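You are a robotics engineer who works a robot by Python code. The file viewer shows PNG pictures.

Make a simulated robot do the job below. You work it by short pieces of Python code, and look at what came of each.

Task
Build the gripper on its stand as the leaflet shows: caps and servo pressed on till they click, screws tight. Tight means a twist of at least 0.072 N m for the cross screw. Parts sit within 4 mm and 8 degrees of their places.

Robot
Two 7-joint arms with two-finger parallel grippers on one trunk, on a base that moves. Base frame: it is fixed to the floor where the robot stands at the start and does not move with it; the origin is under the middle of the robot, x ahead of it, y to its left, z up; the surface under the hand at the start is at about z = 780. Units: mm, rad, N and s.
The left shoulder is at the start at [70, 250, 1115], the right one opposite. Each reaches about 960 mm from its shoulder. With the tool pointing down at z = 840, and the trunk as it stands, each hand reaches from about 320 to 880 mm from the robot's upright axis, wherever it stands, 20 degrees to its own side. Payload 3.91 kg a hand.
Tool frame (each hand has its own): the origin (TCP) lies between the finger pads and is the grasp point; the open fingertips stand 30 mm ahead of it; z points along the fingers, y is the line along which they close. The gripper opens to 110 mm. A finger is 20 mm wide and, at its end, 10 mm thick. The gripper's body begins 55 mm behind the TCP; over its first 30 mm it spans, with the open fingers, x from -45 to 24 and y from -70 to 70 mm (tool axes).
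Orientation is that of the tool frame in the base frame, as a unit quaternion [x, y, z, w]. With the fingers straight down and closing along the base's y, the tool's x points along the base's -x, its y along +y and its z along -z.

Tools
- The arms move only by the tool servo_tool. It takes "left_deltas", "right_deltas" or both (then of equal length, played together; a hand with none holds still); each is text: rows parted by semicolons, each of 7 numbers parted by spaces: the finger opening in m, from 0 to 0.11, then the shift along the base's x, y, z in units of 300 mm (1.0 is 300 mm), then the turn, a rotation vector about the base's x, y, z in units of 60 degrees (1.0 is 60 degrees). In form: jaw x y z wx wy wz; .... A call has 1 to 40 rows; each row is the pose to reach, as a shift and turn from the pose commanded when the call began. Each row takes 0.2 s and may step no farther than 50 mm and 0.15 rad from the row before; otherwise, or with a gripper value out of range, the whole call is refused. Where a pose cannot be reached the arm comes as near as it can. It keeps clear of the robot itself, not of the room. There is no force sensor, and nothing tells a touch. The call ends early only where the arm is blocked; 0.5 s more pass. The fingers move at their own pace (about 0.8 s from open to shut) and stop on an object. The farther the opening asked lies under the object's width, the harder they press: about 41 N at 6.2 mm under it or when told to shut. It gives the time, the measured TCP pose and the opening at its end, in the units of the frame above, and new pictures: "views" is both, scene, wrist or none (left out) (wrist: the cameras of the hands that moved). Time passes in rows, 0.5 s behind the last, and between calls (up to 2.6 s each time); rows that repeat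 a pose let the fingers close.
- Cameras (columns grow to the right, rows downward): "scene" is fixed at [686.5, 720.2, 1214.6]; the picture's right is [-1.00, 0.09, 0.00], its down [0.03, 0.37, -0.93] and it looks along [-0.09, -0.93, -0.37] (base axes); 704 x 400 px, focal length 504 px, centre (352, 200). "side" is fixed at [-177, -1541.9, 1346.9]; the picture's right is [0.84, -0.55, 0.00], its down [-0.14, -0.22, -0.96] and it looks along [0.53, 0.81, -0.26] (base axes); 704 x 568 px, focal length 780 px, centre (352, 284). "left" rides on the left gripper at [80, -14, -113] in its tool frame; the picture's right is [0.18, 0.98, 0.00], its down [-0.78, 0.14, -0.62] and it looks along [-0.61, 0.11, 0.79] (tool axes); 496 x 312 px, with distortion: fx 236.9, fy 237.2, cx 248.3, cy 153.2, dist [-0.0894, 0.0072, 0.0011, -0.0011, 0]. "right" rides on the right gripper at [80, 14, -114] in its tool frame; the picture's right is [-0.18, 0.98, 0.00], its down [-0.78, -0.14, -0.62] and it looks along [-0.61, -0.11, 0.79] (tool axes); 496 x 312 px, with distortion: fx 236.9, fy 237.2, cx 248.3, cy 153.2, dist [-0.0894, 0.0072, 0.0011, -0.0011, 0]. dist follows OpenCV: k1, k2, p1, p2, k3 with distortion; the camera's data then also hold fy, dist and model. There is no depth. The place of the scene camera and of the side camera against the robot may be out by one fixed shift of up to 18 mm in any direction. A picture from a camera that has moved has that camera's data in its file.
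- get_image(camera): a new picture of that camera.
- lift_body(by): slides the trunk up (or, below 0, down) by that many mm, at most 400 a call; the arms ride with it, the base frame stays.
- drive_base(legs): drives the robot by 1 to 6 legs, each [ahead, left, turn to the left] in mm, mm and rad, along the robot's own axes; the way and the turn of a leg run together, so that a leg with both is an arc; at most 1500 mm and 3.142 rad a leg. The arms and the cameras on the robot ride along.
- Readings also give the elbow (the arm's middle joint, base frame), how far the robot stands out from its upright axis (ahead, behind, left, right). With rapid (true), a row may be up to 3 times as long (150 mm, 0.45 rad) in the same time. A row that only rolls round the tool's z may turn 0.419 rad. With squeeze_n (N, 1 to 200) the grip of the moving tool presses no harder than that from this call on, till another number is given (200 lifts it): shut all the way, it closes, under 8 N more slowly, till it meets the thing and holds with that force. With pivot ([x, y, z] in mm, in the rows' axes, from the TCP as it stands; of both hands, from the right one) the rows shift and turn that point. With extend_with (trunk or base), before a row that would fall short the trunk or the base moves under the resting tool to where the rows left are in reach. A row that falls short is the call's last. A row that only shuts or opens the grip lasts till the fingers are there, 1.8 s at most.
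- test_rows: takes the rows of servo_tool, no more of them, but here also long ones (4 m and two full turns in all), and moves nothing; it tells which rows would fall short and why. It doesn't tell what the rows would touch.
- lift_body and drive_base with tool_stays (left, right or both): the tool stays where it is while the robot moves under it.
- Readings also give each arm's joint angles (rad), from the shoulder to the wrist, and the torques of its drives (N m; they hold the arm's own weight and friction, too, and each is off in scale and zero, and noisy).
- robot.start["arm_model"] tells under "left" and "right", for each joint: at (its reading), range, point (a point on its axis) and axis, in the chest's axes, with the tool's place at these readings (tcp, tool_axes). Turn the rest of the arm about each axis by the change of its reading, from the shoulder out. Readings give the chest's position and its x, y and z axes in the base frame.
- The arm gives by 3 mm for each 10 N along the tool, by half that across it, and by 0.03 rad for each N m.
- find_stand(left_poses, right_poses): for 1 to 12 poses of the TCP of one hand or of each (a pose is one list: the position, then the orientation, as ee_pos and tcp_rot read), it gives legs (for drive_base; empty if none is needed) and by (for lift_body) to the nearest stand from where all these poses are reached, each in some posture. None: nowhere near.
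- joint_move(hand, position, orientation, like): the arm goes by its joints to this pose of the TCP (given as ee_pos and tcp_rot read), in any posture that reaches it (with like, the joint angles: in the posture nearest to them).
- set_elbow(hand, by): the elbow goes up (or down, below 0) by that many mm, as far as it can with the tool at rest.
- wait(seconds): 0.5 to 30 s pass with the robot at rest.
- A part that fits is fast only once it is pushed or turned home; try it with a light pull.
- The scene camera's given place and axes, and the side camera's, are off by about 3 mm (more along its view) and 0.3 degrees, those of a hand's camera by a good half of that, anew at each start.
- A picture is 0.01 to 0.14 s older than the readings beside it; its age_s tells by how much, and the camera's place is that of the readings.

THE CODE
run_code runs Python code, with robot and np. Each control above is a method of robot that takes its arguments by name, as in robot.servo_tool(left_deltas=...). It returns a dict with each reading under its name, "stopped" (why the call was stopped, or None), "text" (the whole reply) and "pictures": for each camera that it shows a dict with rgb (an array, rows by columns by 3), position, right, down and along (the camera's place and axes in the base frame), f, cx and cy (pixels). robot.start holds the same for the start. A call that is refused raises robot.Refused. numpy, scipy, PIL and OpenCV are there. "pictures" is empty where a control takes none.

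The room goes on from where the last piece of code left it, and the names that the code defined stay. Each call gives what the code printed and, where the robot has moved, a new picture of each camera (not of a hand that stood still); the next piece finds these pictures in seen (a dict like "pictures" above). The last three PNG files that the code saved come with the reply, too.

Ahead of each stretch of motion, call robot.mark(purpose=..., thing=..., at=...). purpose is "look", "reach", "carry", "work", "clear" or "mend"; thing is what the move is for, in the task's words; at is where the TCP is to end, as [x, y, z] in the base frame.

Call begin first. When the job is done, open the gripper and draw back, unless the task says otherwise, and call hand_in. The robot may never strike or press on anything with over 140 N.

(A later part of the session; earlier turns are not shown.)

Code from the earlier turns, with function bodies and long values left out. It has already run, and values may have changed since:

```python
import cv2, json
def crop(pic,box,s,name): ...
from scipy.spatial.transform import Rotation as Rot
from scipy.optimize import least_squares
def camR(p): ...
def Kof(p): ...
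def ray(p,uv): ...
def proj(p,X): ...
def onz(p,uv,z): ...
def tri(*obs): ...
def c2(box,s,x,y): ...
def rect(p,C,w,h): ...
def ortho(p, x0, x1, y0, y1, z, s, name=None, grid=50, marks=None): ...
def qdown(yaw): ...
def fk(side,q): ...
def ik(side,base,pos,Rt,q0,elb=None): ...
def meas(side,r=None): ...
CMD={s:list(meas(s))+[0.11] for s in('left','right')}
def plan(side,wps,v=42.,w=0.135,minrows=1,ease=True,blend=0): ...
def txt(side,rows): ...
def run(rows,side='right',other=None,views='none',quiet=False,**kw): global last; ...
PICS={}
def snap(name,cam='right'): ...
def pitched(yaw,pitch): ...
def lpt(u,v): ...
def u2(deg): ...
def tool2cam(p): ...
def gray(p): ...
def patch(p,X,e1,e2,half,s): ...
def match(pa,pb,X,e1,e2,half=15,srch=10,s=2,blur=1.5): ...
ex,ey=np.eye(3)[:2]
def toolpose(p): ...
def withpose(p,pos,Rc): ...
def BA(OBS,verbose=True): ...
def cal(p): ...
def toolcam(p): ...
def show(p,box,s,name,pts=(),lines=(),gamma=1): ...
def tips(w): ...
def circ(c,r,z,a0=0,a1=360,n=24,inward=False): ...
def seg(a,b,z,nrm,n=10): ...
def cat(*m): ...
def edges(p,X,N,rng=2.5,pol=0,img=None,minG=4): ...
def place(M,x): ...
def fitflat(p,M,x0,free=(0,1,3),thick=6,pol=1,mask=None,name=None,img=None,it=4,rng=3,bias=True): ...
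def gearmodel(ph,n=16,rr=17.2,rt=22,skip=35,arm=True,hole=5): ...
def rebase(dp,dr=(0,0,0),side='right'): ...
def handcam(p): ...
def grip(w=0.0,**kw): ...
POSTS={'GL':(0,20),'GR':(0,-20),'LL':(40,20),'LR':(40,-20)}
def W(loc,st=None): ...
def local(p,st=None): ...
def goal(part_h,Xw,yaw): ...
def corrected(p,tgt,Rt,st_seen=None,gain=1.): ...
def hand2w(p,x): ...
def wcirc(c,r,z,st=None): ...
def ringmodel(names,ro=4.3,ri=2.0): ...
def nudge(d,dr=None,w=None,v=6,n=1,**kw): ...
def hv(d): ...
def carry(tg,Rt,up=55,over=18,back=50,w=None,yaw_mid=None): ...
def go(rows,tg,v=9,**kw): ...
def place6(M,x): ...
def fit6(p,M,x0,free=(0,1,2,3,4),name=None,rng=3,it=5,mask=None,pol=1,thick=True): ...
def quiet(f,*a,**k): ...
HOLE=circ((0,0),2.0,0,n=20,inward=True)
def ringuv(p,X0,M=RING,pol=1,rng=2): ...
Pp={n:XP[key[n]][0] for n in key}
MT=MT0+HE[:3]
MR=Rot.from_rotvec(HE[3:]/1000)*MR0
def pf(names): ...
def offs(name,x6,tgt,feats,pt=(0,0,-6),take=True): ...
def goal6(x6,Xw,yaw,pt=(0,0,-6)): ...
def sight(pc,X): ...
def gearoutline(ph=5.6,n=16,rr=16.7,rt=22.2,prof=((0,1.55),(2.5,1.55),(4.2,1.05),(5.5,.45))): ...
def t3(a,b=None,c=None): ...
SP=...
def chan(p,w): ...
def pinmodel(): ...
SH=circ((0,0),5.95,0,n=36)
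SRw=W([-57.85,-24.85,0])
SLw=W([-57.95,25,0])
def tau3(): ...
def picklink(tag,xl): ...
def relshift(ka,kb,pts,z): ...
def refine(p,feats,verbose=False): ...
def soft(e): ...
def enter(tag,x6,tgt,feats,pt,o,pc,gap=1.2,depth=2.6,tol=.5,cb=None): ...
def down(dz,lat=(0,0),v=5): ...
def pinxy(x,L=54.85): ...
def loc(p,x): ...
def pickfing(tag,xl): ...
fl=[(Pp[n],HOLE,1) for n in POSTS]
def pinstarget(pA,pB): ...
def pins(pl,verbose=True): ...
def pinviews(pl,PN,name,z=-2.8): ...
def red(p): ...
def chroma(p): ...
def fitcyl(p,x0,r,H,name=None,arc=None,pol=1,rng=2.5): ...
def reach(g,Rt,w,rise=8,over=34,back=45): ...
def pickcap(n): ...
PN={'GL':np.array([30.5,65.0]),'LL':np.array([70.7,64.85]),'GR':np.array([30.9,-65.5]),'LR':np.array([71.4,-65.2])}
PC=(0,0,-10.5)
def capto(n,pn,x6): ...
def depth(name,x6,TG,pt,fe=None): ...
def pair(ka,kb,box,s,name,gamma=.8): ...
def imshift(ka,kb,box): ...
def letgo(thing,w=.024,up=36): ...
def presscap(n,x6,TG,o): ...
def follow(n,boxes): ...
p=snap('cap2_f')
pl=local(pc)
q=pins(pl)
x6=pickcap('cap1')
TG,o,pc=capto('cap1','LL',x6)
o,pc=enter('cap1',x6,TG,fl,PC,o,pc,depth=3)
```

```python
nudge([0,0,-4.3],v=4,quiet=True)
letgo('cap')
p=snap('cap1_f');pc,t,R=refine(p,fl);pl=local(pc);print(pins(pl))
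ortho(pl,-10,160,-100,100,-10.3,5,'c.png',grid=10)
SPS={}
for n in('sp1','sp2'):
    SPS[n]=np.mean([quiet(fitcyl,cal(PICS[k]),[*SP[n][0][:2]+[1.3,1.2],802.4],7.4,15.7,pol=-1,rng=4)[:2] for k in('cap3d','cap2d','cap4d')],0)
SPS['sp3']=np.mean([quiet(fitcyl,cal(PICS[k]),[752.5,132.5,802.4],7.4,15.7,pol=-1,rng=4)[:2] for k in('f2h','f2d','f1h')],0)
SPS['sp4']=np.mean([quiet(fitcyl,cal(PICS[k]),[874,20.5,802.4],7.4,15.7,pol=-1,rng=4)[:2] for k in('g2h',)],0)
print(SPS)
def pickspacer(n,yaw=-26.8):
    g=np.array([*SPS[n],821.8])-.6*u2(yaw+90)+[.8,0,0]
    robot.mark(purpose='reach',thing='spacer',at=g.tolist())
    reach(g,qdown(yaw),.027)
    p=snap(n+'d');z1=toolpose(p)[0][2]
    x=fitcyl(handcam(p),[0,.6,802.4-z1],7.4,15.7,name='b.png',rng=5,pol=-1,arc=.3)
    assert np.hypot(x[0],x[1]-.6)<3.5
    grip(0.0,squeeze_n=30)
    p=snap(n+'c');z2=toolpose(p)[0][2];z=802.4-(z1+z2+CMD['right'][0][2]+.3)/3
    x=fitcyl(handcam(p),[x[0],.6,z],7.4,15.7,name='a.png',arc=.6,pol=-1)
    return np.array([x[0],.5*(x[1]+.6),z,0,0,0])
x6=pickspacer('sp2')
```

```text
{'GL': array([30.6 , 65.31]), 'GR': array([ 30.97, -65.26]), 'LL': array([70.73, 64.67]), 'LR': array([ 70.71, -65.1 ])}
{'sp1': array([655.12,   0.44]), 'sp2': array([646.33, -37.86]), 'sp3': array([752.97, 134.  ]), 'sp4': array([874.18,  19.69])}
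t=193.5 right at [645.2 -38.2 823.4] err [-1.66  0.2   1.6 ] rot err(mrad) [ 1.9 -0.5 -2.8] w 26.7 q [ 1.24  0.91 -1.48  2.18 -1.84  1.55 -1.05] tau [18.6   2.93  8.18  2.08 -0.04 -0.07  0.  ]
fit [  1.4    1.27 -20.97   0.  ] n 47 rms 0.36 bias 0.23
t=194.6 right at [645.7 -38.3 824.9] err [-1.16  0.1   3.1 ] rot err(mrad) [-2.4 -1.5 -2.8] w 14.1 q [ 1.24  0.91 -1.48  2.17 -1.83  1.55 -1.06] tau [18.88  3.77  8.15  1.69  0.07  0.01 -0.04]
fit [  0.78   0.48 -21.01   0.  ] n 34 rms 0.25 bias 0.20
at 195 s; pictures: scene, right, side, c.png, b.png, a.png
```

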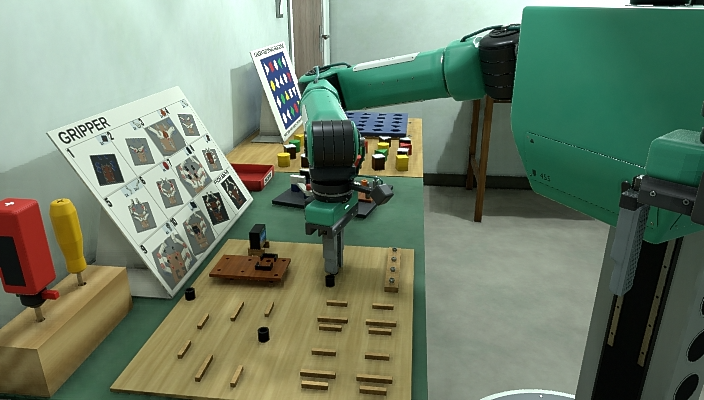

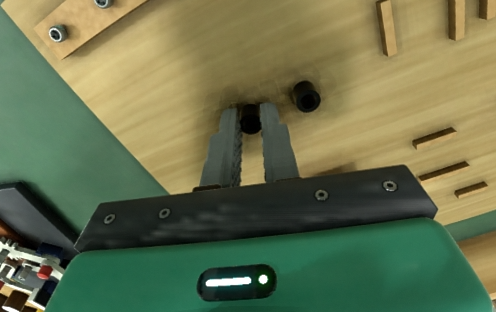

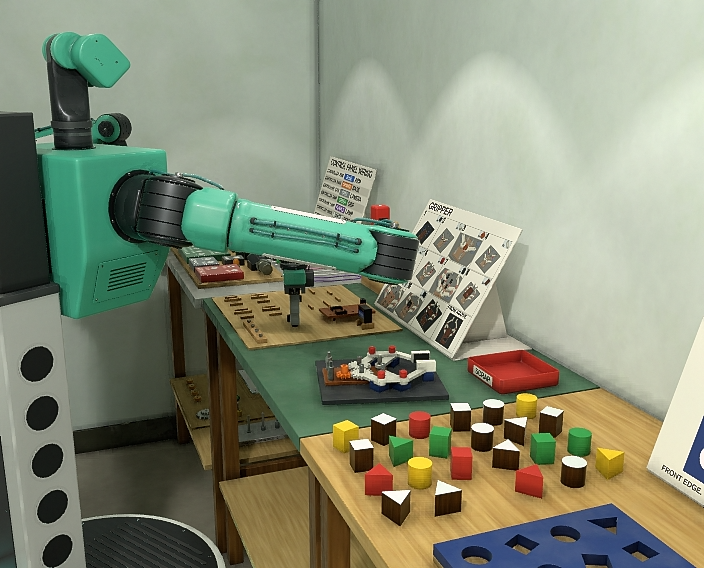

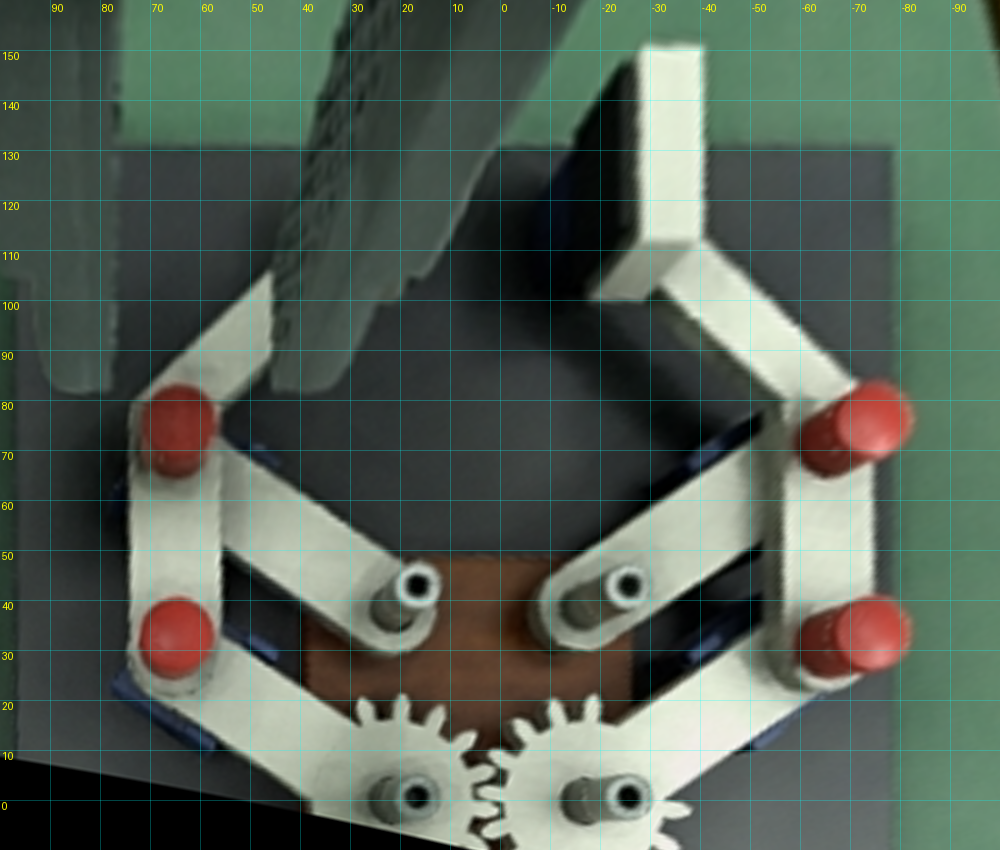

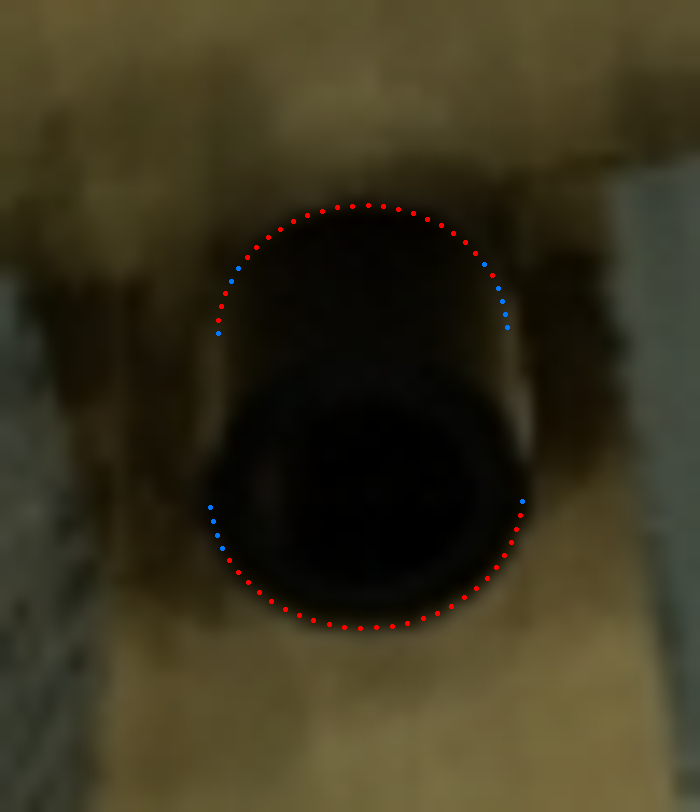

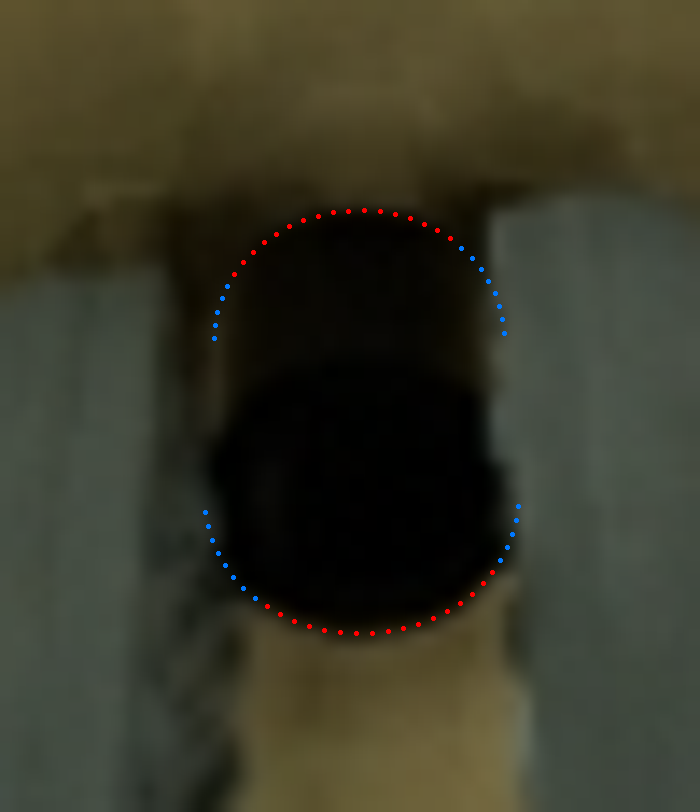

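```python
BP=['ph','pd','pc','cap4d','cap4c','cap3d','cap3c','cap2d','cap2c','cap1d','cap1c','sp2d','sp2c']
def handmask(p):
    m=np.zeros((312,496),np.uint8);cv2.fillPoly(m,[np.array([[195,92],[310,85],[325,168],[450,155],[496,312],[0,312],[60,200],[180,180]])],1);return m
HM=handmask(None)
seeds={}
for i,n in enumerate(('sc1','sc2','sc3','sc4')):seeds[n]=(SP[n][0]+[.8,.8,0],None)
pa=cal(PICS['sp2d'])
for i,(uv,z) in enumerate([((391,52),794),((457,37),794),((488,16),794),((414,143),794),((453,130),794),((422,178),794),((467,163),794),((66,56),797),((40,27),797)]):
    seeds['b%d'%i]=(onz(pa,uv,z),'sp2d')
pa=cal(PICS['cap3d'])
for i,(uv,z) in enumerate([((152,99),797),((132,73),797),((457,60),794),((455,101),794),((93,46),786.7)]):
    seeds['c%d'%i]=(onz(pa,uv,z),'cap3d')
OB2={}
for n,(X,ref) in seeds.items():
    def seen_(k):
        u,v=proj(cal(PICS[k]),X)[0];return 12<u<484 and 12<v<300 and not HM[int(v),int(u)]
    ks=[k for k in BP if seen_(k)]
    if len(ks)<2:continue
    ref=ref if ref in ks else ks[len(ks)//2];o={ref:proj(cal(PICS[ref]),X)[0]}
    for k in ks:
        if k==ref:continue
        uv,c=match(cal(PICS[ref]),cal(PICS[k]),X,ex,ey,half=5.5,srch=3.5,s=4,blur=.4)
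        if c>.85:o[k]=uv
    if len(o)>=2:OB2[n]=(X,o)
print({n:len(o) for n,(X,o) in OB2.items()})
def BA2(OB,names,zsig=1.0):
    pts=list(OB);base={n:toolpose(PICS[n]) for n in names};X0=np.array([OB[k][0] for k in pts])
    idx={n:[i for i,k in enumerate(pts) if n in OB[k][1]] for n in names};UV={n:np.array([OB[pts[i]][1][n] for i in idx[n]]).reshape(-1,2) for n in names}
    nc=6*len(names);sig=np.tile([.6]*3+[1.2]*3,len(names))
    def pose(x,i,n):
        d=x[6*i:6*i+6];t,R=base[n];return t+d[:3],Rot.from_rotvec(d[3:]/1000)*R
    def f(x):
        X=x[nc:].reshape(-1,3);o=[x[:nc]/sig,(X[:,2]-X0[:,2])/zsig]
        for i,n in enumerate(names):
            t,R=pose(x,i,n)
            if idx[n]:o.append((proj(withpose(PICS[n],t+R.apply(MT),R*MR),X[idx[n]])-UV[n]).ravel()/.25)
        return np.concatenate(o)
    r=least_squares(f,np.r_[np.zeros(nc),X0.ravel()],loss='soft_l1',f_scale=1.5)
    sd=np.sqrt(np.diag(np.linalg.inv(r.jac.T@r.jac)))
    return {n:pose(r.x,i,n) for i,n in enumerate(names)},{k:r.x[nc+3*i:nc+3*i+3] for i,k in enumerate(pts)},sd[:nc].reshape(-1,6),np.sqrt(np.mean(r.fun[nc+len(pts):]**2))*.25
TP,BX,sd,rms=BA2(OB2,BP);print('rms',rms)
for i,k in enumerate(BP):print(k,'BA-cmd',TP[k][0]-PICS[k]['cmd'][0],'read-cmd',PICS[k]['tcp'][0]-PICS[k]['cmd'][0],'cam-cmd',2*toolpose(PICS[k])[0]-PICS[k]['tcp'][0]-PICS[k]['cmd'][0],'sd z %.2f'%sd[i,2])
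print(BX)
```

```text
{'sc1': 2, 'sc2': 2, 'sc3': 2, 'sc4': 6, 'b0': 8, 'b1': 7, 'b2': 2, 'b3': 7, 'b4': 2, 'b5': 3, 'b6': 5, 'b7': 9, 'b8': 2, 'c0': 2, 'c1': 10, 'c2': 6, 'c3': 8, 'c4': 6}
rms 0.3847728725729839
ph BA-cmd [-1.76  0.69 -0.7 ] read-cmd [-0.34  0.2  -0.6 ] cam-cmd [-1.61  0.44 -0.42] sd z 0.33
pd BA-cmd [-1.05 -0.2   0.06] read-cmd [0.15 1.07 0.99] cam-cmd [-1.02 -0.99 -0.12] sd z 0.30
pc BA-cmd [-1.69  0.26  0.06] read-cmd [-0.45  0.37 -0.21] cam-cmd [-1.73 -0.63  0.03] sd z 0.29
cap4d BA-cmd [-0.69  0.51  0.51] read-cmd [-1.43  0.63  1.1 ] cam-cmd [-1.38  0.22  0.2 ] sd z 0.55
cap4c BA-cmd [-1.05 -0.02  0.86] read-cmd [-1.83  0.13  1.4 ] cam-cmd [-1.77 -0.22  0.57] sd z 0.54
cap3d BA-cmd [-0.59 -0.35  0.39] read-cmd [-0.43  0.73 -1.4 ] cam-cmd [-1.41 -1.23  0.35] sd z 0.26
cap3c BA-cmd [-0.87 -0.61  0.01] read-cmd [-0.73  0.43 -1.7 ] cam-cmd [-1.65 -1.46 -0.06] sd z 0.25
cap2d BA-cmd [-1.33 -1.73 -1.31] read-cmd [-0.73 -1.27 -1.  ] cam-cmd [-1.09 -1.39 -1.27] sd z 0.21
cap2c BA-cmd [-1.14 -1.62 -0.72] read-cmd [-0.53 -1.17 -0.5 ] cam-cmd [-0.48 -2.21 -0.96] sd z 0.22
cap1d BA-cmd [-1.15 -0.74  2.  ] read-cmd [-2.03 -0.67  1.7 ] cam-cmd [-1.13 -1.03  1.51] sd z 0.24
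cap1c BA-cmd [-0.85 -0.94  1.8 ] read-cmd [-1.63 -0.87  1.4 ] cam-cmd [-0.71 -1.13  1.26] sd z 0.24
sp2d BA-cmd [-1.93 -0.05  1.39] read-cmd [-1.66  0.2   1.6 ] cam-cmd [-1.72  0.62  1.53] sd z 0.23
sp2c BA-cmd [-1.3   0.02  2.25] read-cmd [-1.16  0.1   3.1 ] cam-cmd [-2.08 -0.42  2.82] sd z 0.23
{'sc1': array([557.62,  17.32, 801.85]), 'sc2': array([549.03, -17.72, 801.77]), 'sc3': array([541.68, -53.04, 801.55]), 'sc4': array([534.21, -86.19, 803.14]), 'b0': array([660.25,  57.1 , 793.45]), 'b1': array([675.42,  96.26, 792.97]), 'b2': array([674.74, 117.19, 794.  ]), 'b3': array([740.9 ,  51.36, 792.66]), 'b4': array([746.42,  80.91, 794.01]), 'b5': array([783.95,  48.13, 794.04]), 'b6': array([792.9 ,  87.22, 794.32]), 'b7': array([542.2 , -98.45, 797.01]), 'b8': array([522.46, -95.5 , 797.  ]), 'c0': array([ 538.81, -103.42,  797.  ]), 'c1': array([520.74, -99.21, 797.29]), 'c2': array([631.98,  63.14, 793.2 ]), 'c3': array([660.94,  56.52, 793.39]), 'c4': array([ 494.  , -110.86,  787.09])}
at 195 s; pictures: none, as the robot has not moved
```

```python
x=fitcyl(handcam(PICS['sp2c']),[x6[0],.6,-21.5],7.4,15.7,arc=.6,pol=-1);x6=np.array([x[0],.5*(x[1]+.6),-21.5,0,0,0])
PS=(0,0,-15.7)
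def visible(p,feats):
    pc=cal(p);out=[]
    for f in feats:
        u,v=proj(pc,f[0])[0]
        if 8<u<488 and 7<v<300 and not HM[int(v),int(u)]:out.append(f)
    return out
ALLF=[(Pp[n],HOLE,1) for n in POSTS]+[(SRw,SH,1),(SLw,SH,1)]
def spacerto(n,pn,x6):
    TG=Pp[pn]
    tg,Rt=goal6(x6,TG+[0,0,7],-26.8,pt=PS)
    robot.mark(purpose='carry',thing='spacer',at=(tg-[0,0,23]).tolist())
    go(carry(tg+[1.2,.3,0],Rt,up=64,over=14,back=30),tg+[1.2,.3,0],v=6)
    p=snap(n+'s');fe=visible(p,ALLF);print(len(fe))
    o,pc=offs(n+'s',x6,TG,fe,pt=PS,take=False)
    x=fitcyl(handcam(p),x6,7.4,15.7,arc=.6,pol=-1)
    return TG,o,pc,fe
TG,o,pc,fe=spacerto('sp2','GR',x6)
show(pc,(190,10,400,190),6,'a.png',lines=[wcirc(POSTS[n],4.4,0) for n in POSTS]+[wcirc((-57.85,s*24.9),6,0) for s in(1,-1)],gamma=.7)
```

```text
fit [  1.07   0.46 -21.5    0.  ] n 34 rms 0.25 bias 0.24
t=198.0 right at [ 581.1 -411.6  871.9] err [-1.12 -0.9   0.7 ] rot err(mrad) [ 1.9 -0.5 -4.7] w 14.1 q [ 1.26  2.04 -1.53  2.32 -1.63  1.3  -2.03] tau [-1.49  5.61  7.33  0.06 -0.05 -0.04  0.  ]
2
refine [ 0.99  0.02 -0.1   0.13 -0.25 -1.64] res px [-0.   -0.27  0.02  0.32]
yaw rel -0.16 pitch 0.05 roll 0.04 part - target [ 0.48 -0.98  6.9 ] cmd-actual [0.7  1.31 0.1 ]
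fit [  1.05   0.54 -21.5    0.  ] n 34 rms 0.14 bias 0.23
at 198 s; pictures: scene, right, side, a.png
```

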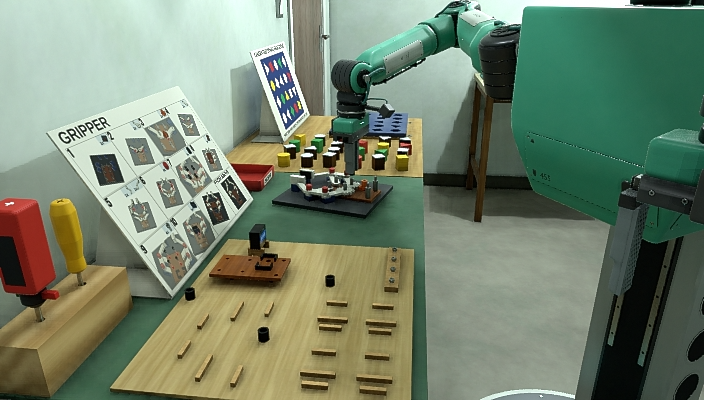

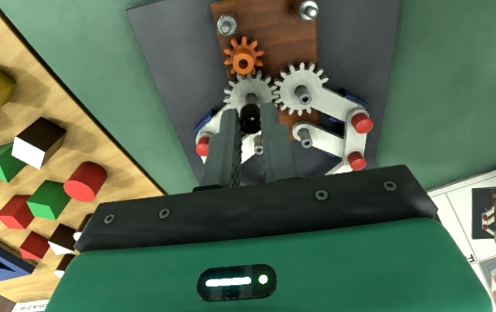

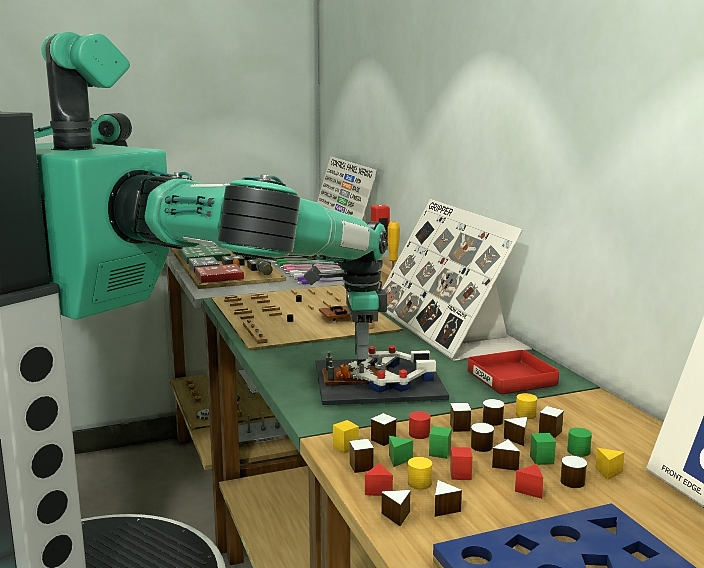

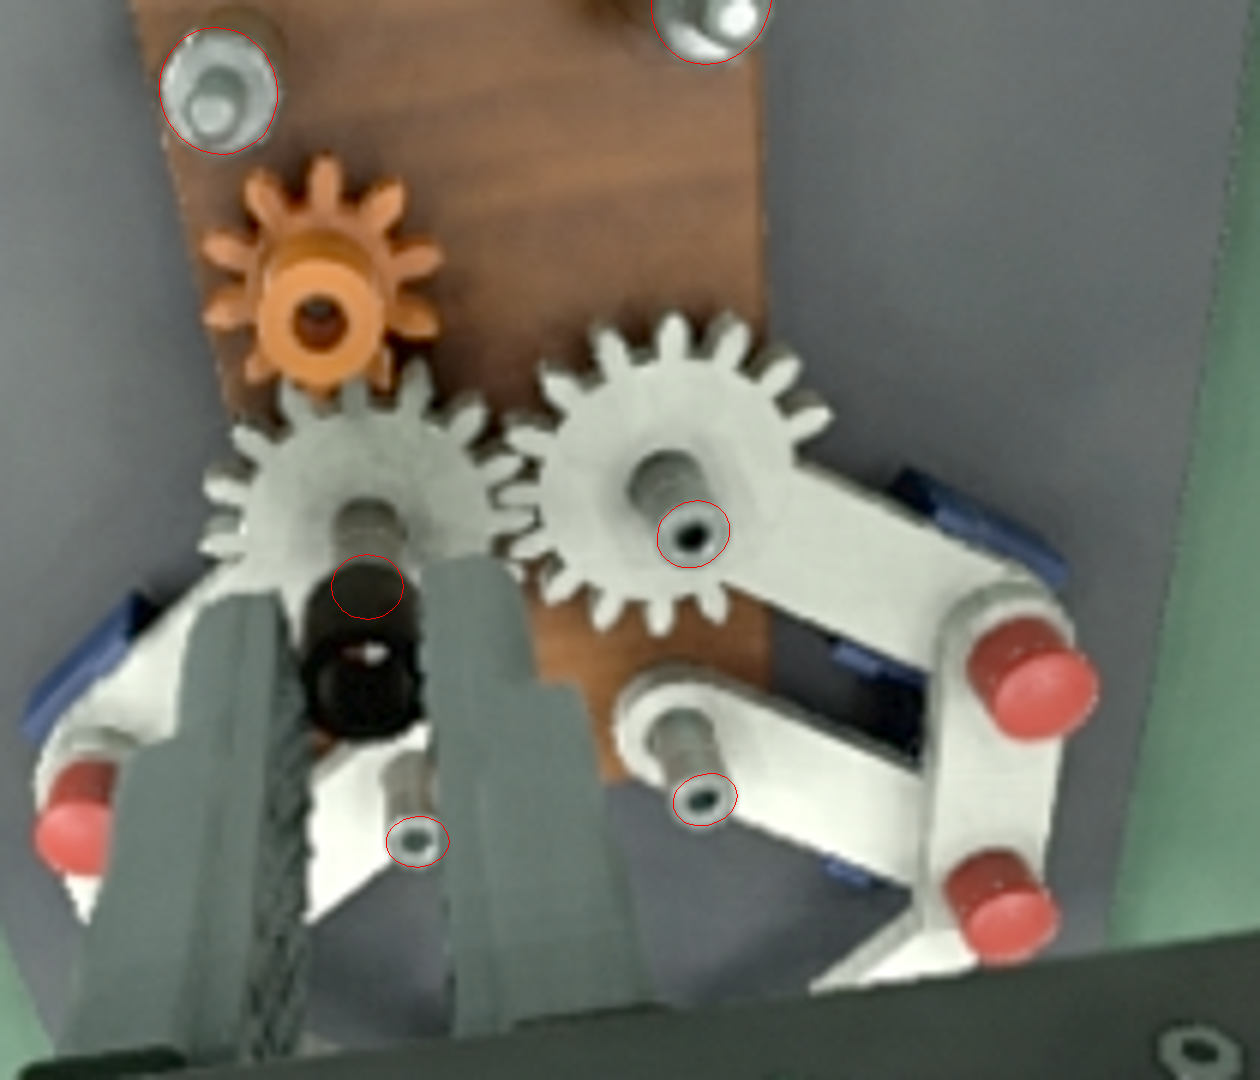

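```python
def handmask(w,extra=()):
    m=np.zeros((312,496),np.uint8);hp=handcam(PICS['sp2s'])
    def hull(X):cv2.fillConvexPoly(m,cv2.convexHull(proj(hp,np.array(X,float)).round().astype(np.int32)),1)
    for s in(1,-1):
        hull([[x,.5+s*y,z] for x in(-9,9) for y in(w/2+.5,w/2+12) for z in(-30,-5)])
        hull([[x,.5+s*y,z] for x in(-9,9) for y in(w/2+.5,w/2+17) for z in(-5,55)])
    for X in extra:hull(X)
    cv2.fillPoly(m,[np.array([[60,203],[430,160],[496,312],[0,312]])],1)
    return cv2.dilate(m,np.ones((5,5),np.uint8))
HM=handmask(14,[np.vstack([circ((1,.5),7.4,z)[0] for z in(-21,-37)])])
fe=visible(PICS['sp2s'],ALLF);print(len(fe))
o,pc=offs('sp2s',x6,TG,fe,pt=PS,take=False)
o,pc=enter('sp2',x6,TG,fe,PS,o,pc,depth=2.5)
x=fitcyl(handcam(PICS['sp2_in']),x6,7.4,15.7,arc=.6,pol=-1)
```

```text
5
refine [ 1.05  0.11 -0.11 -0.38 -0.53  0.2 ] res px [-0.26 -0.31  0.18  0.02  0.15  0.21 -0.01 -0.26 -0.02  0.48]
yaw rel -0.05 pitch 0.02 roll 0.02 part - target [ 0.55 -0.9   6.88] cmd-actual [0.64 1.21 0.12]
refine [-0.75 -0.11  0.14 -0.41 -0.61  0.43] res px [-0.39  0.11  0.12  0.14 -0.01  0.02  0.49  0.09 -0.16 -0.97]
yaw rel 0.06 pitch -0.05 roll 0.00 part - target [-0.06  0.75  3.36] cmd-actual [ 0.53  0.58 -2.04]
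t=199.7 right at [ 580.6 -410.   863. ] err [-0.89  0.    3.34] rot err(mrad) [-0.5 -1.9 -6.7] w 14.0 q [ 1.25  2.04 -1.55  2.32 -1.65  1.27 -2.02] tau [-2.95  5.55  5.05  0.22  0.11 -0.15 -0.04]
refine [-0.27 -0.99  0.1   0.26  0.37 -0.75] res px [-0.51 -0.19  0.11  0.07  0.08 -0.06 -0.31 -0.11  0.49  0.39]
yaw rel -0.17 pitch -0.11 roll 0.05 part - target [-0.97 -0.45 -1.35] cmd-actual [ 1.52  1.43 -3.19]
fit [  1.29   0.56 -21.5    0.  ] n 33 rms 0.16 bias 0.18
at 200 s; pictures: scene, right, side
```

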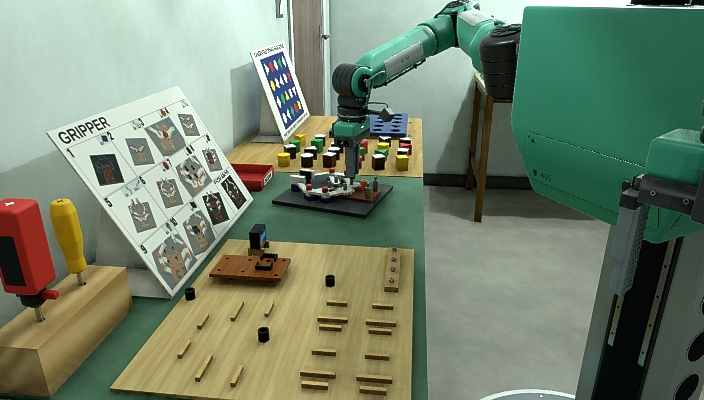

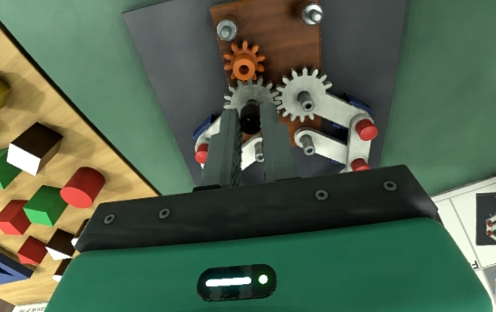

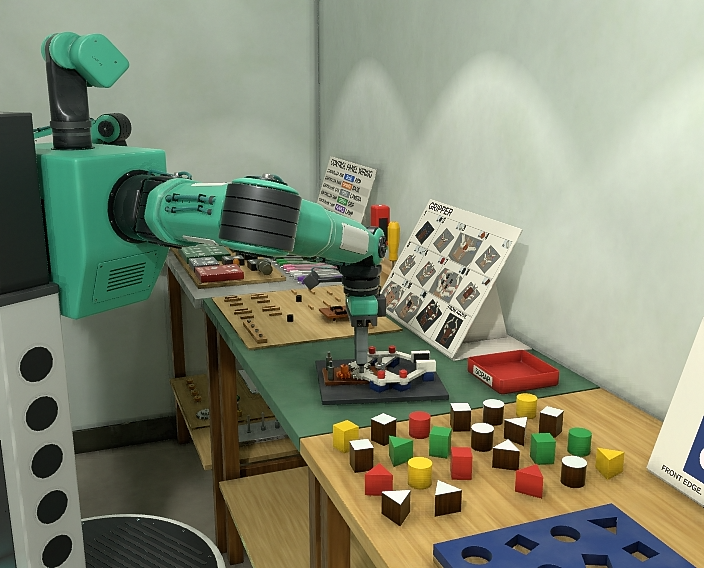

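```python
x=fitcyl(handcam(PICS['sp2_in']),[x6[0],.6,-20.3],7.4,15.7,arc=.6,pol=-1);x6=np.array([x[0],.58,-20.3,0,0,0])
o,pc=offs('sp2_in',x6,TG,fe,pt=PS,take=False)
def slide(o,ease=2.0):
    c=CMD['right'][0];R=CMD['right'][1];e=soft(-o);e[2]=0
    run([(c+e*.3+[0,0,ease],R,0),(c+e+[0,0,ease],R,0),(c+e+[0,0,ease/2],R,0),(c+e,R,0)])
slide(o)
o,pc=offs('sp2_c',x6,TG,fe,pt=PS)
```

```text
fit [  0.61   0.67 -20.3    0.  ] n 33 rms 0.28 bias 0.05
refine [-0.27 -0.99  0.1   0.26  0.37 -0.75] res px [-0.51 -0.19  0.11  0.07  0.08 -0.06 -0.31 -0.11  0.49  0.39]
yaw rel -0.17 pitch -0.11 roll 0.05 part - target [-1.36 -0.19 -0.15] cmd-actual [ 1.52  1.43 -3.19]
t=201.0 right at [ 581.9 -411.5  860.6] err [-0.55 -1.63  0.94] rot err(mrad) [ 0.   0.  -2.8] w 13.7 q [ 1.25  2.03 -1.56  2.32 -1.66  1.27 -2.02] tau [-1.3   6.64  7.1   0.26  0.23 -0.08 -0.03]
refine [-0.08 -0.15  0.03 -0.29 -0.89 -0.56] res px [-0.07 -0.26  0.23  0.19 -0.01  0.08  0.03 -1.02 -0.12  0.88]
yaw rel 0.04 pitch 0.00 roll -0.02 part - target [ 0.15  0.22 -2.99] cmd-actual [ 0.89  1.15 -0.35]
at 201 s; pictures: scene, side
```

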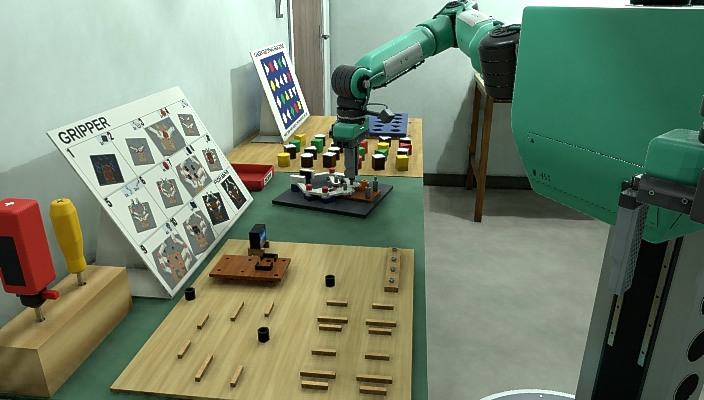

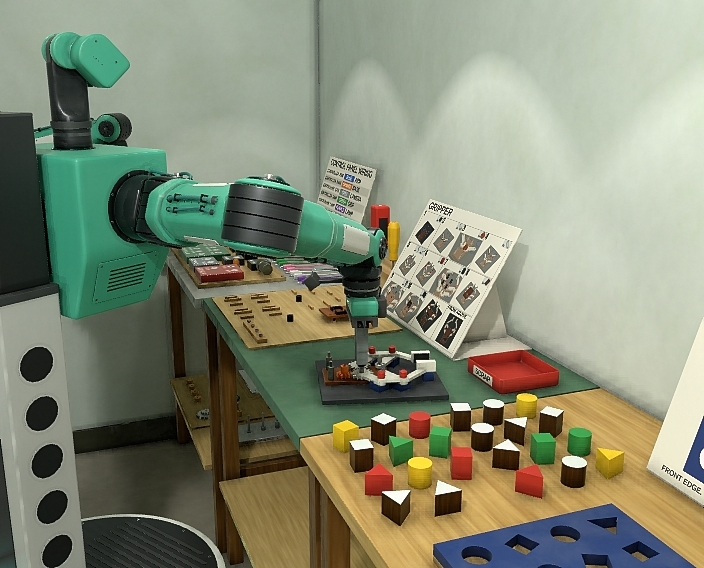

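```python
down(12.8)
o,pc=offs('sp2_e',x6,TG,fe,pt=PS)
assert o[2]<-14.5
letgo('spacer',w=.022,up=34)
p=snap('sp2_f');crop(p,(200,10,380,170),6,'c.png')
SHn=circ((0,0),5.95,0,45,261,n=26)
ALLF=[(Pp[n],HOLE,1) for n in POSTS]+[(SRw,SHn,1),(SLw,SHn,1)]
for k in('sp2s','sp2_a','sp2_in','sp2_c'):o,pc=offs(k,x6,TG,visible(PICS[k],ALLF),pt=PS,take=False)
def pickspacer(n,yaw=-26.8):
    g=np.array([*SPS[n],821.8])-.6*u2(yaw+90)+[1.2,0,0]
    robot.mark(purpose='reach',thing='spacer',at=g.tolist())
    reach(g,qdown(yaw),.027)
    p=snap(n+'d');z1=toolpose(p)[0][2]
    x=fitcyl(handcam(p),[0,.6,802.6-z1],7.45,15.5,name='b.png',rng=5,pol=-1,arc=.3)
    assert np.hypot(x[0],x[1]-.6)<3.5
    grip(0.0,squeeze_n=30)
    p=snap(n+'c');z2=toolpose(p)[0][2];z=802.6-(.4*z1+.4*z2+.2*CMD['right'][0][2])
    x=fitcyl(handcam(p),[x[0],.6,z],7.45,15.5,name='a.png',arc=.6,pol=-1)
    return np.array([x[0],.5*(x[1]+.6),z,0,0,0])
PS=(0,0,-15.5)
x6=pickspacer('sp1')
```

```text
t=201.9 right at [ 582.5 -410.7  847. ] err [ 0.05 -0.83  0.14] rot err(mrad) [ 0.   0.  -6.7] w 13.7 q [ 1.25  2.02 -1.6   2.31 -1.68  1.25 -2.01] tau [-1.06  6.07  7.35  0.75  0.03 -0.11 -0.03]
refine [-0.3   0.22  0.12  0.01 -0.04 -0.05] res px [-0.31 -0.12  0.24 -0.04  0.13  0.1  -0.17 -0.38  0.1   0.7 ]
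yaw rel -0.12 pitch 0.01 roll -0.03 part - target [  0.31   0.34 -15.94] cmd-actual [ 0.72  1.02 -0.2 ]
refine [ 0.81  0.27  0.28 -0.13 -0.3  -0.57] res px [-0.37 -0.22  0.09 -0.    0.17  0.2  -0.08 -0.31  0.12  0.52]
yaw rel -0.10 pitch 0.04 roll 0.03 part - target [-0.08 -0.48  8.47] cmd-actual [ 0.88  1.06 -0.27]
refine [-0.68 -0.14  0.09 -0.39 -0.46  0.42] res px [-0.43  0.09  0.13  0.11 -0.04  0.02  0.4   0.14 -0.11 -1.36]
yaw rel 0.06 pitch -0.04 roll -0.00 part - target [-0.38  0.98  4.5 ] cmd-actual [ 0.46  0.6  -1.98]
refine [-0.62 -0.8   0.59  0.02  0.35  0.33] res px [-0.62  0.02 -0.05  0.12  0.08 -0.09 -0.01  0.55  0.23 -1.37]
yaw rel -0.11 pitch -0.12 roll 0.04 part - target [-1.7  -0.01  0.35] cmd-actual [ 1.86  1.24 -3.68]
refine [-0.2  -0.07  0.2  -0.25 -0.89 -0.73] res px [-0.13 -0.2   0.21  0.21  0.01  0.07  0.04 -0.81 -0.09  0.41]
yaw rel 0.03 pitch 0.00 roll -0.01 part - target [ 0.02  0.3  -2.81] cmd-actual [ 1.02  1.07 -0.52]
t=207.5 right at [654.5   0.6 824.3] err [-1.55  0.7   2.5 ] rot err(mrad) [ 0.5  1.9 -6.7] w 26.9 q [ 1.26  0.8  -1.48  2.1  -1.82  1.56 -1.03] tau [19.95  2.53  8.67  1.98  0.02  0.05 -0.03]
fit [  0.98   0.19 -21.42   0.  ] n 48 rms 0.37 bias 0.19
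t=208.5 right at [656.    1.3 822.8] err [-0.05  1.4   1.  ] rot err(mrad) [ 5.8 -1.4 -4.7] w 14.1 q [ 1.26  0.81 -1.48  2.1  -1.83  1.56 -1.03] tau [19.32  2.91  8.59  2.13  0.   -0.1  -0.08]
fit [  0.45   0.36 -20.35   0.  ] n 33 rms 0.25 bias 0.23
at 209 s; pictures: scene, right, side, c.png, b.png, a.png
```

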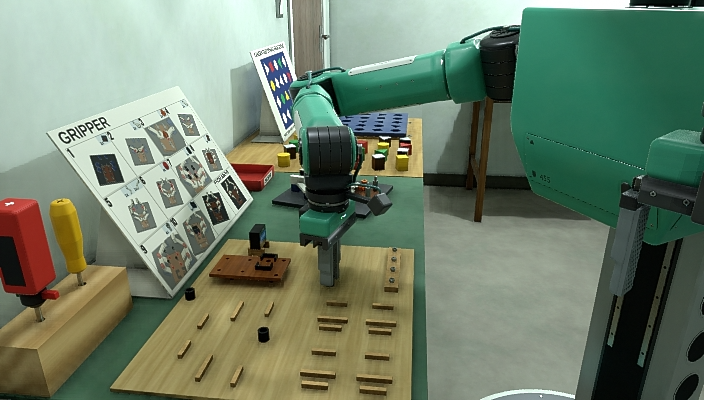

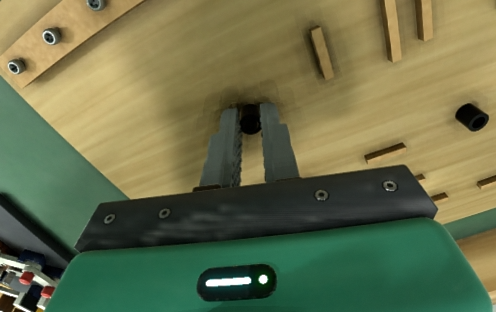

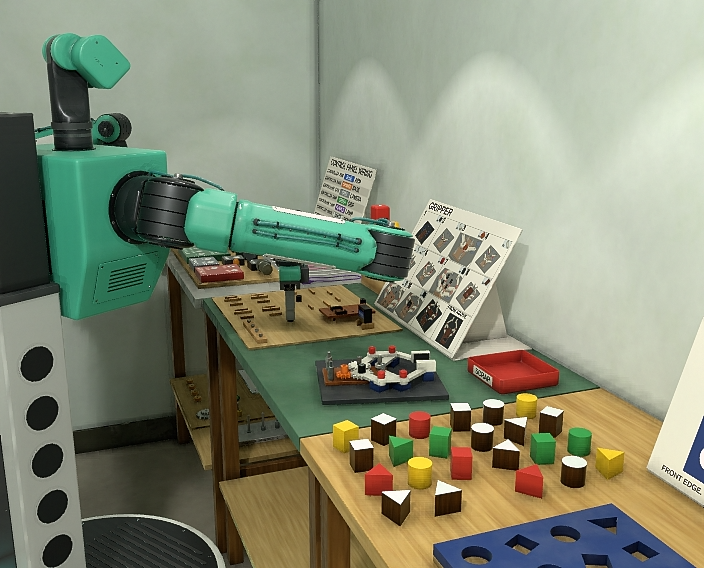

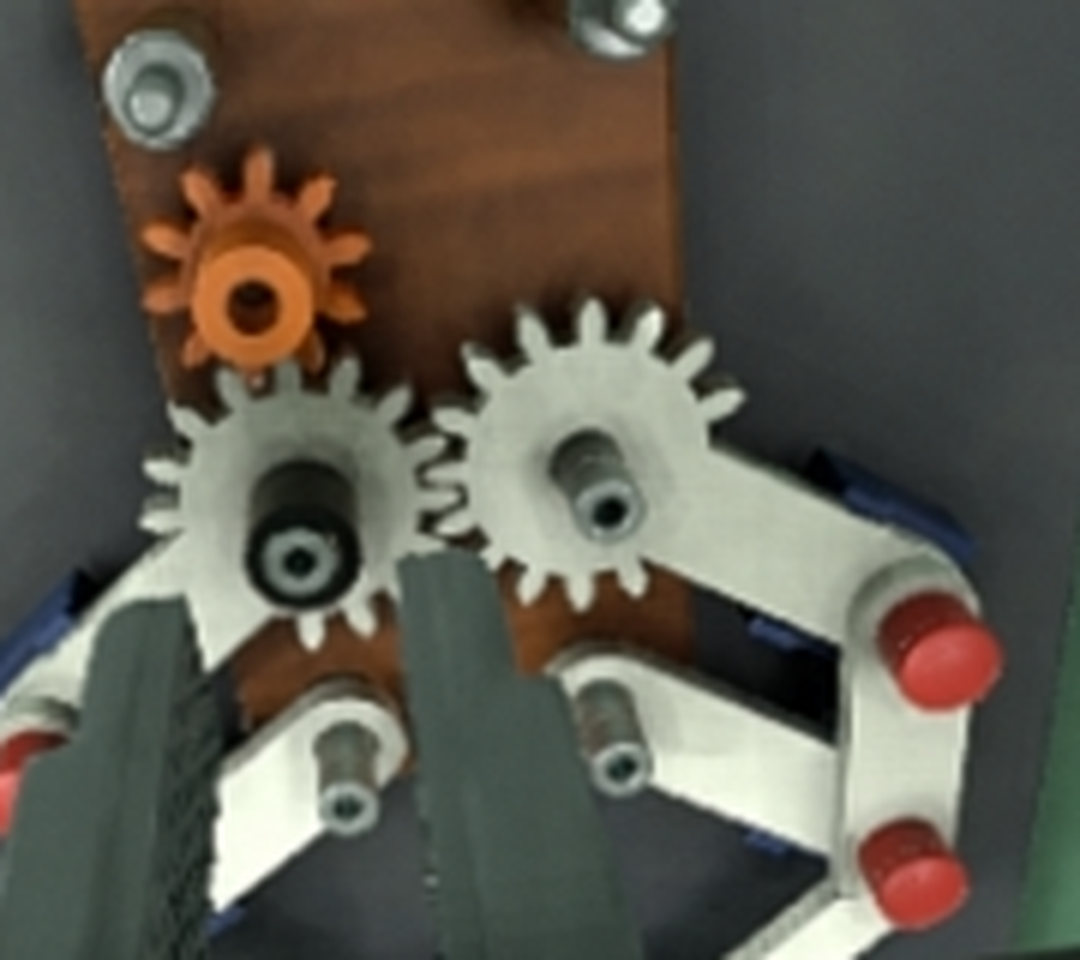

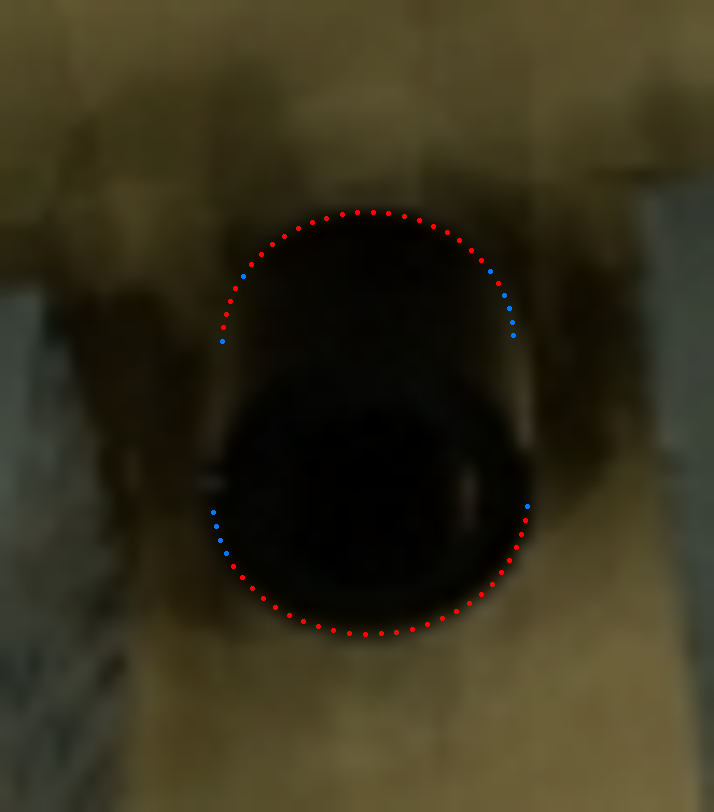

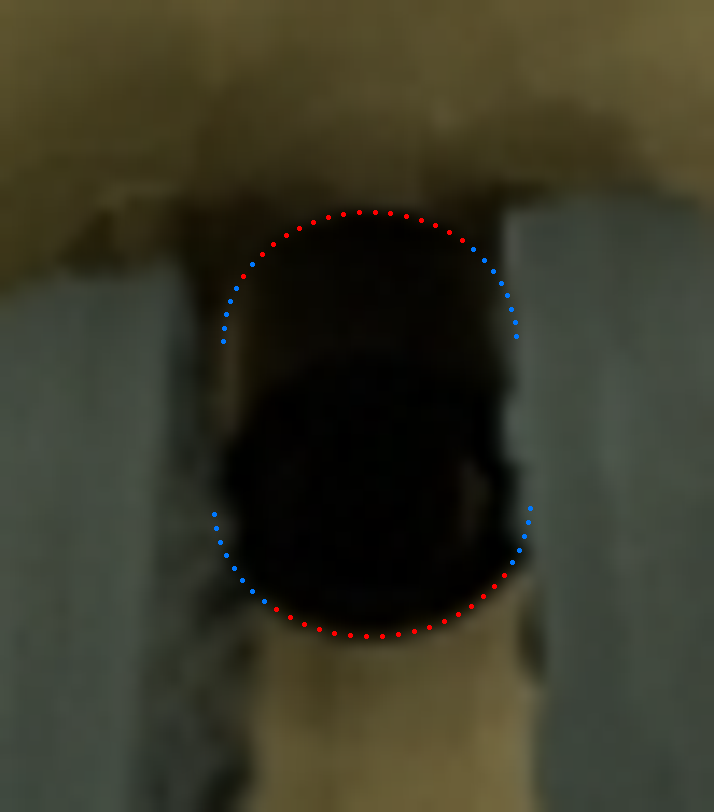

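```python
def visible(p,feats):
    pc=cal(p);out=[]
    for f in feats:
        u,v=proj(pc,f[0])[0];m=15 if f[1] is not HOLE else 7
        if m<u<496-m and m<v<300 and not HM[int(v),int(u)]:out.append(f)
    return out
def seatspacer(n,pn,x6):
    TG,o,pc,fe=spacerto(n,pn,x6);t0=tau3()
    o,pc=enter(n,x6,TG,fe,PS,o,pc,depth=2.6)
    for i in range(3):
        if tau3()>t0-1.1 and o[2]<-1.6:break
        print('resting on the rim')
        z=x6[2]-np.clip(o[2],-1.2,1.2)*(i==0)
        x=fitcyl(handcam(PICS[n+('_in' if i==0 else '_c%d'%(i-1))]),[x6[0],.6,z],7.45,15.5,arc=.6,pol=-1);x6=np.array([x[0],.56,z,0,0,0])
        o,pc=offs(n+('_in' if i==0 else '_c%d'%(i-1)),x6,TG,fe,pt=PS,take=False)
        slide(o);o,pc=offs(n+'_c%d'%i,x6,TG,fe,pt=PS)
    else: raise RuntimeError('not entered')
    down(15.8+o[2],soft(-o)[:2])
    o,pc=offs(n+'_e',x6,TG,fe,pt=PS)
    assert o[2]<-14.3
    letgo('spacer',w=.022,up=34)
    p=snap(n+'_f');crop(p,(120,0,380,170),5,'c.png')
seatspacer('sp1','GL',x6)
```

```text
t=211.8 right at [ 600.9 -376.9  870.8] err [ 0.07 -1.32  0.89] rot err(mrad) [ 1.  -4.4 -2.8] w 14.1 q [ 1.27  1.93 -1.51  2.33 -1.65  1.33 -1.91] tau [ 1.13  6.75  7.35  0.28 -0.08 -0.06 -0.08]
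4
refine [-0.51  0.17  0.02  0.08  0.43 -0.37] res px [ 0.06 -0.13 -0.16  0.01 -0.14  0.19  0.21 -0.09]
yaw rel 0.05 pitch -0.10 roll 0.13 part - target [ 0.26 -0.57  7.99] cmd-actual [ 1.04  0.91 -0.98]
fit [  0.47   0.55 -20.35   0.  ] n 34 rms 0.48 bias 0.22
refine [-0.87  0.3   0.05  0.23  0.39 -0.43] res px [ 0.21  0.08  0.01 -0.08 -0.22 -0.62  0.01  0.34]
yaw rel 0.05 pitch -0.16 roll 0.15 part - target [-0.55  0.43  0.69] cmd-actual [ 1.42  0.63 -0.48]
t=213.5 right at [ 599.3 -374.4  862.3] err [-1.29  0.64  2.47] rot err(mrad) [ 1.  -4.4 -2.8] w 14.1 q [ 1.25  1.93 -1.53  2.33 -1.67  1.31 -1.9 ] tau [-0.52  5.14  5.61  0.89  0.01 -0.08  0.03]
refine [-0.29 -0.15  0.82  0.04  0.05 -1.46] res px [ 0.18  0.06 -0.13  0.03 -0.16 -0.33  0.08  0.17]
yaw rel -0.05 pitch -0.22 roll 0.11 part - target [-0.81  0.79  0.38] cmd-actual [ 1.93  0.04 -3.46]
resting on the rim
fit [  0.76   0.52 -20.73   0.  ] n 33 rms 0.14 bias 0.27
refine [-0.29 -0.15  0.82  0.04  0.05 -1.46] res px [ 0.18  0.06 -0.13  0.03 -0.16 -0.33  0.08  0.17]
yaw rel -0.05 pitch -0.22 roll 0.11 part - target [-0.49  0.72  0.  ] cmd-actual [ 1.93  0.04 -3.46]
t=214.8 right at [ 599.4 -374.8  861. ] err [-1.46  0.64  1.17] rot err(mrad) [ 1.  -4.4 -2.8] w 14.1 q [ 1.25  1.93 -1.53  2.33 -1.67  1.3  -1.9 ] tau [ 0.71  5.79  6.92  0.89 -0.07 -0.09  0.02]
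refine [-0.28 -0.45  0.14 -0.04  0.51 -0.08] res px [ 0.05 -0.03 -0.09 -0.05 -0.13  0.08  0.12 -0.01]
yaw rel 0.01 pitch -0.05 roll 0.11 part - target [-0.08  0.18 -2.39] cmd-actual [ 1.69  0.25 -1.06]
t=215.6 right at [ 599.8 -375.6  845.8] err [-1.09 -0.09 -0.62] rot err(mrad) [-0.5 -1.9 -2.3] w 14.1 q [ 1.23  1.92 -1.56  2.32 -1.7   1.26 -1.9 ] tau [ 1.37  7.14  7.47  0.7   0.01  0.08 -0.07]
refine [-0.21 -0.47  0.49 -0.23  0.47 -0.27] res px [-0.06 -0.09 -0.19  0.01 -0.05  1.23  0.25 -0.28]
yaw rel 0.08 pitch -0.05 roll 0.06 part - target [  0.27  -0.19 -16.45] cmd-actual [ 1.36  0.52 -0.41]
at 217 s; pictures: scene, right, side, c.png
```

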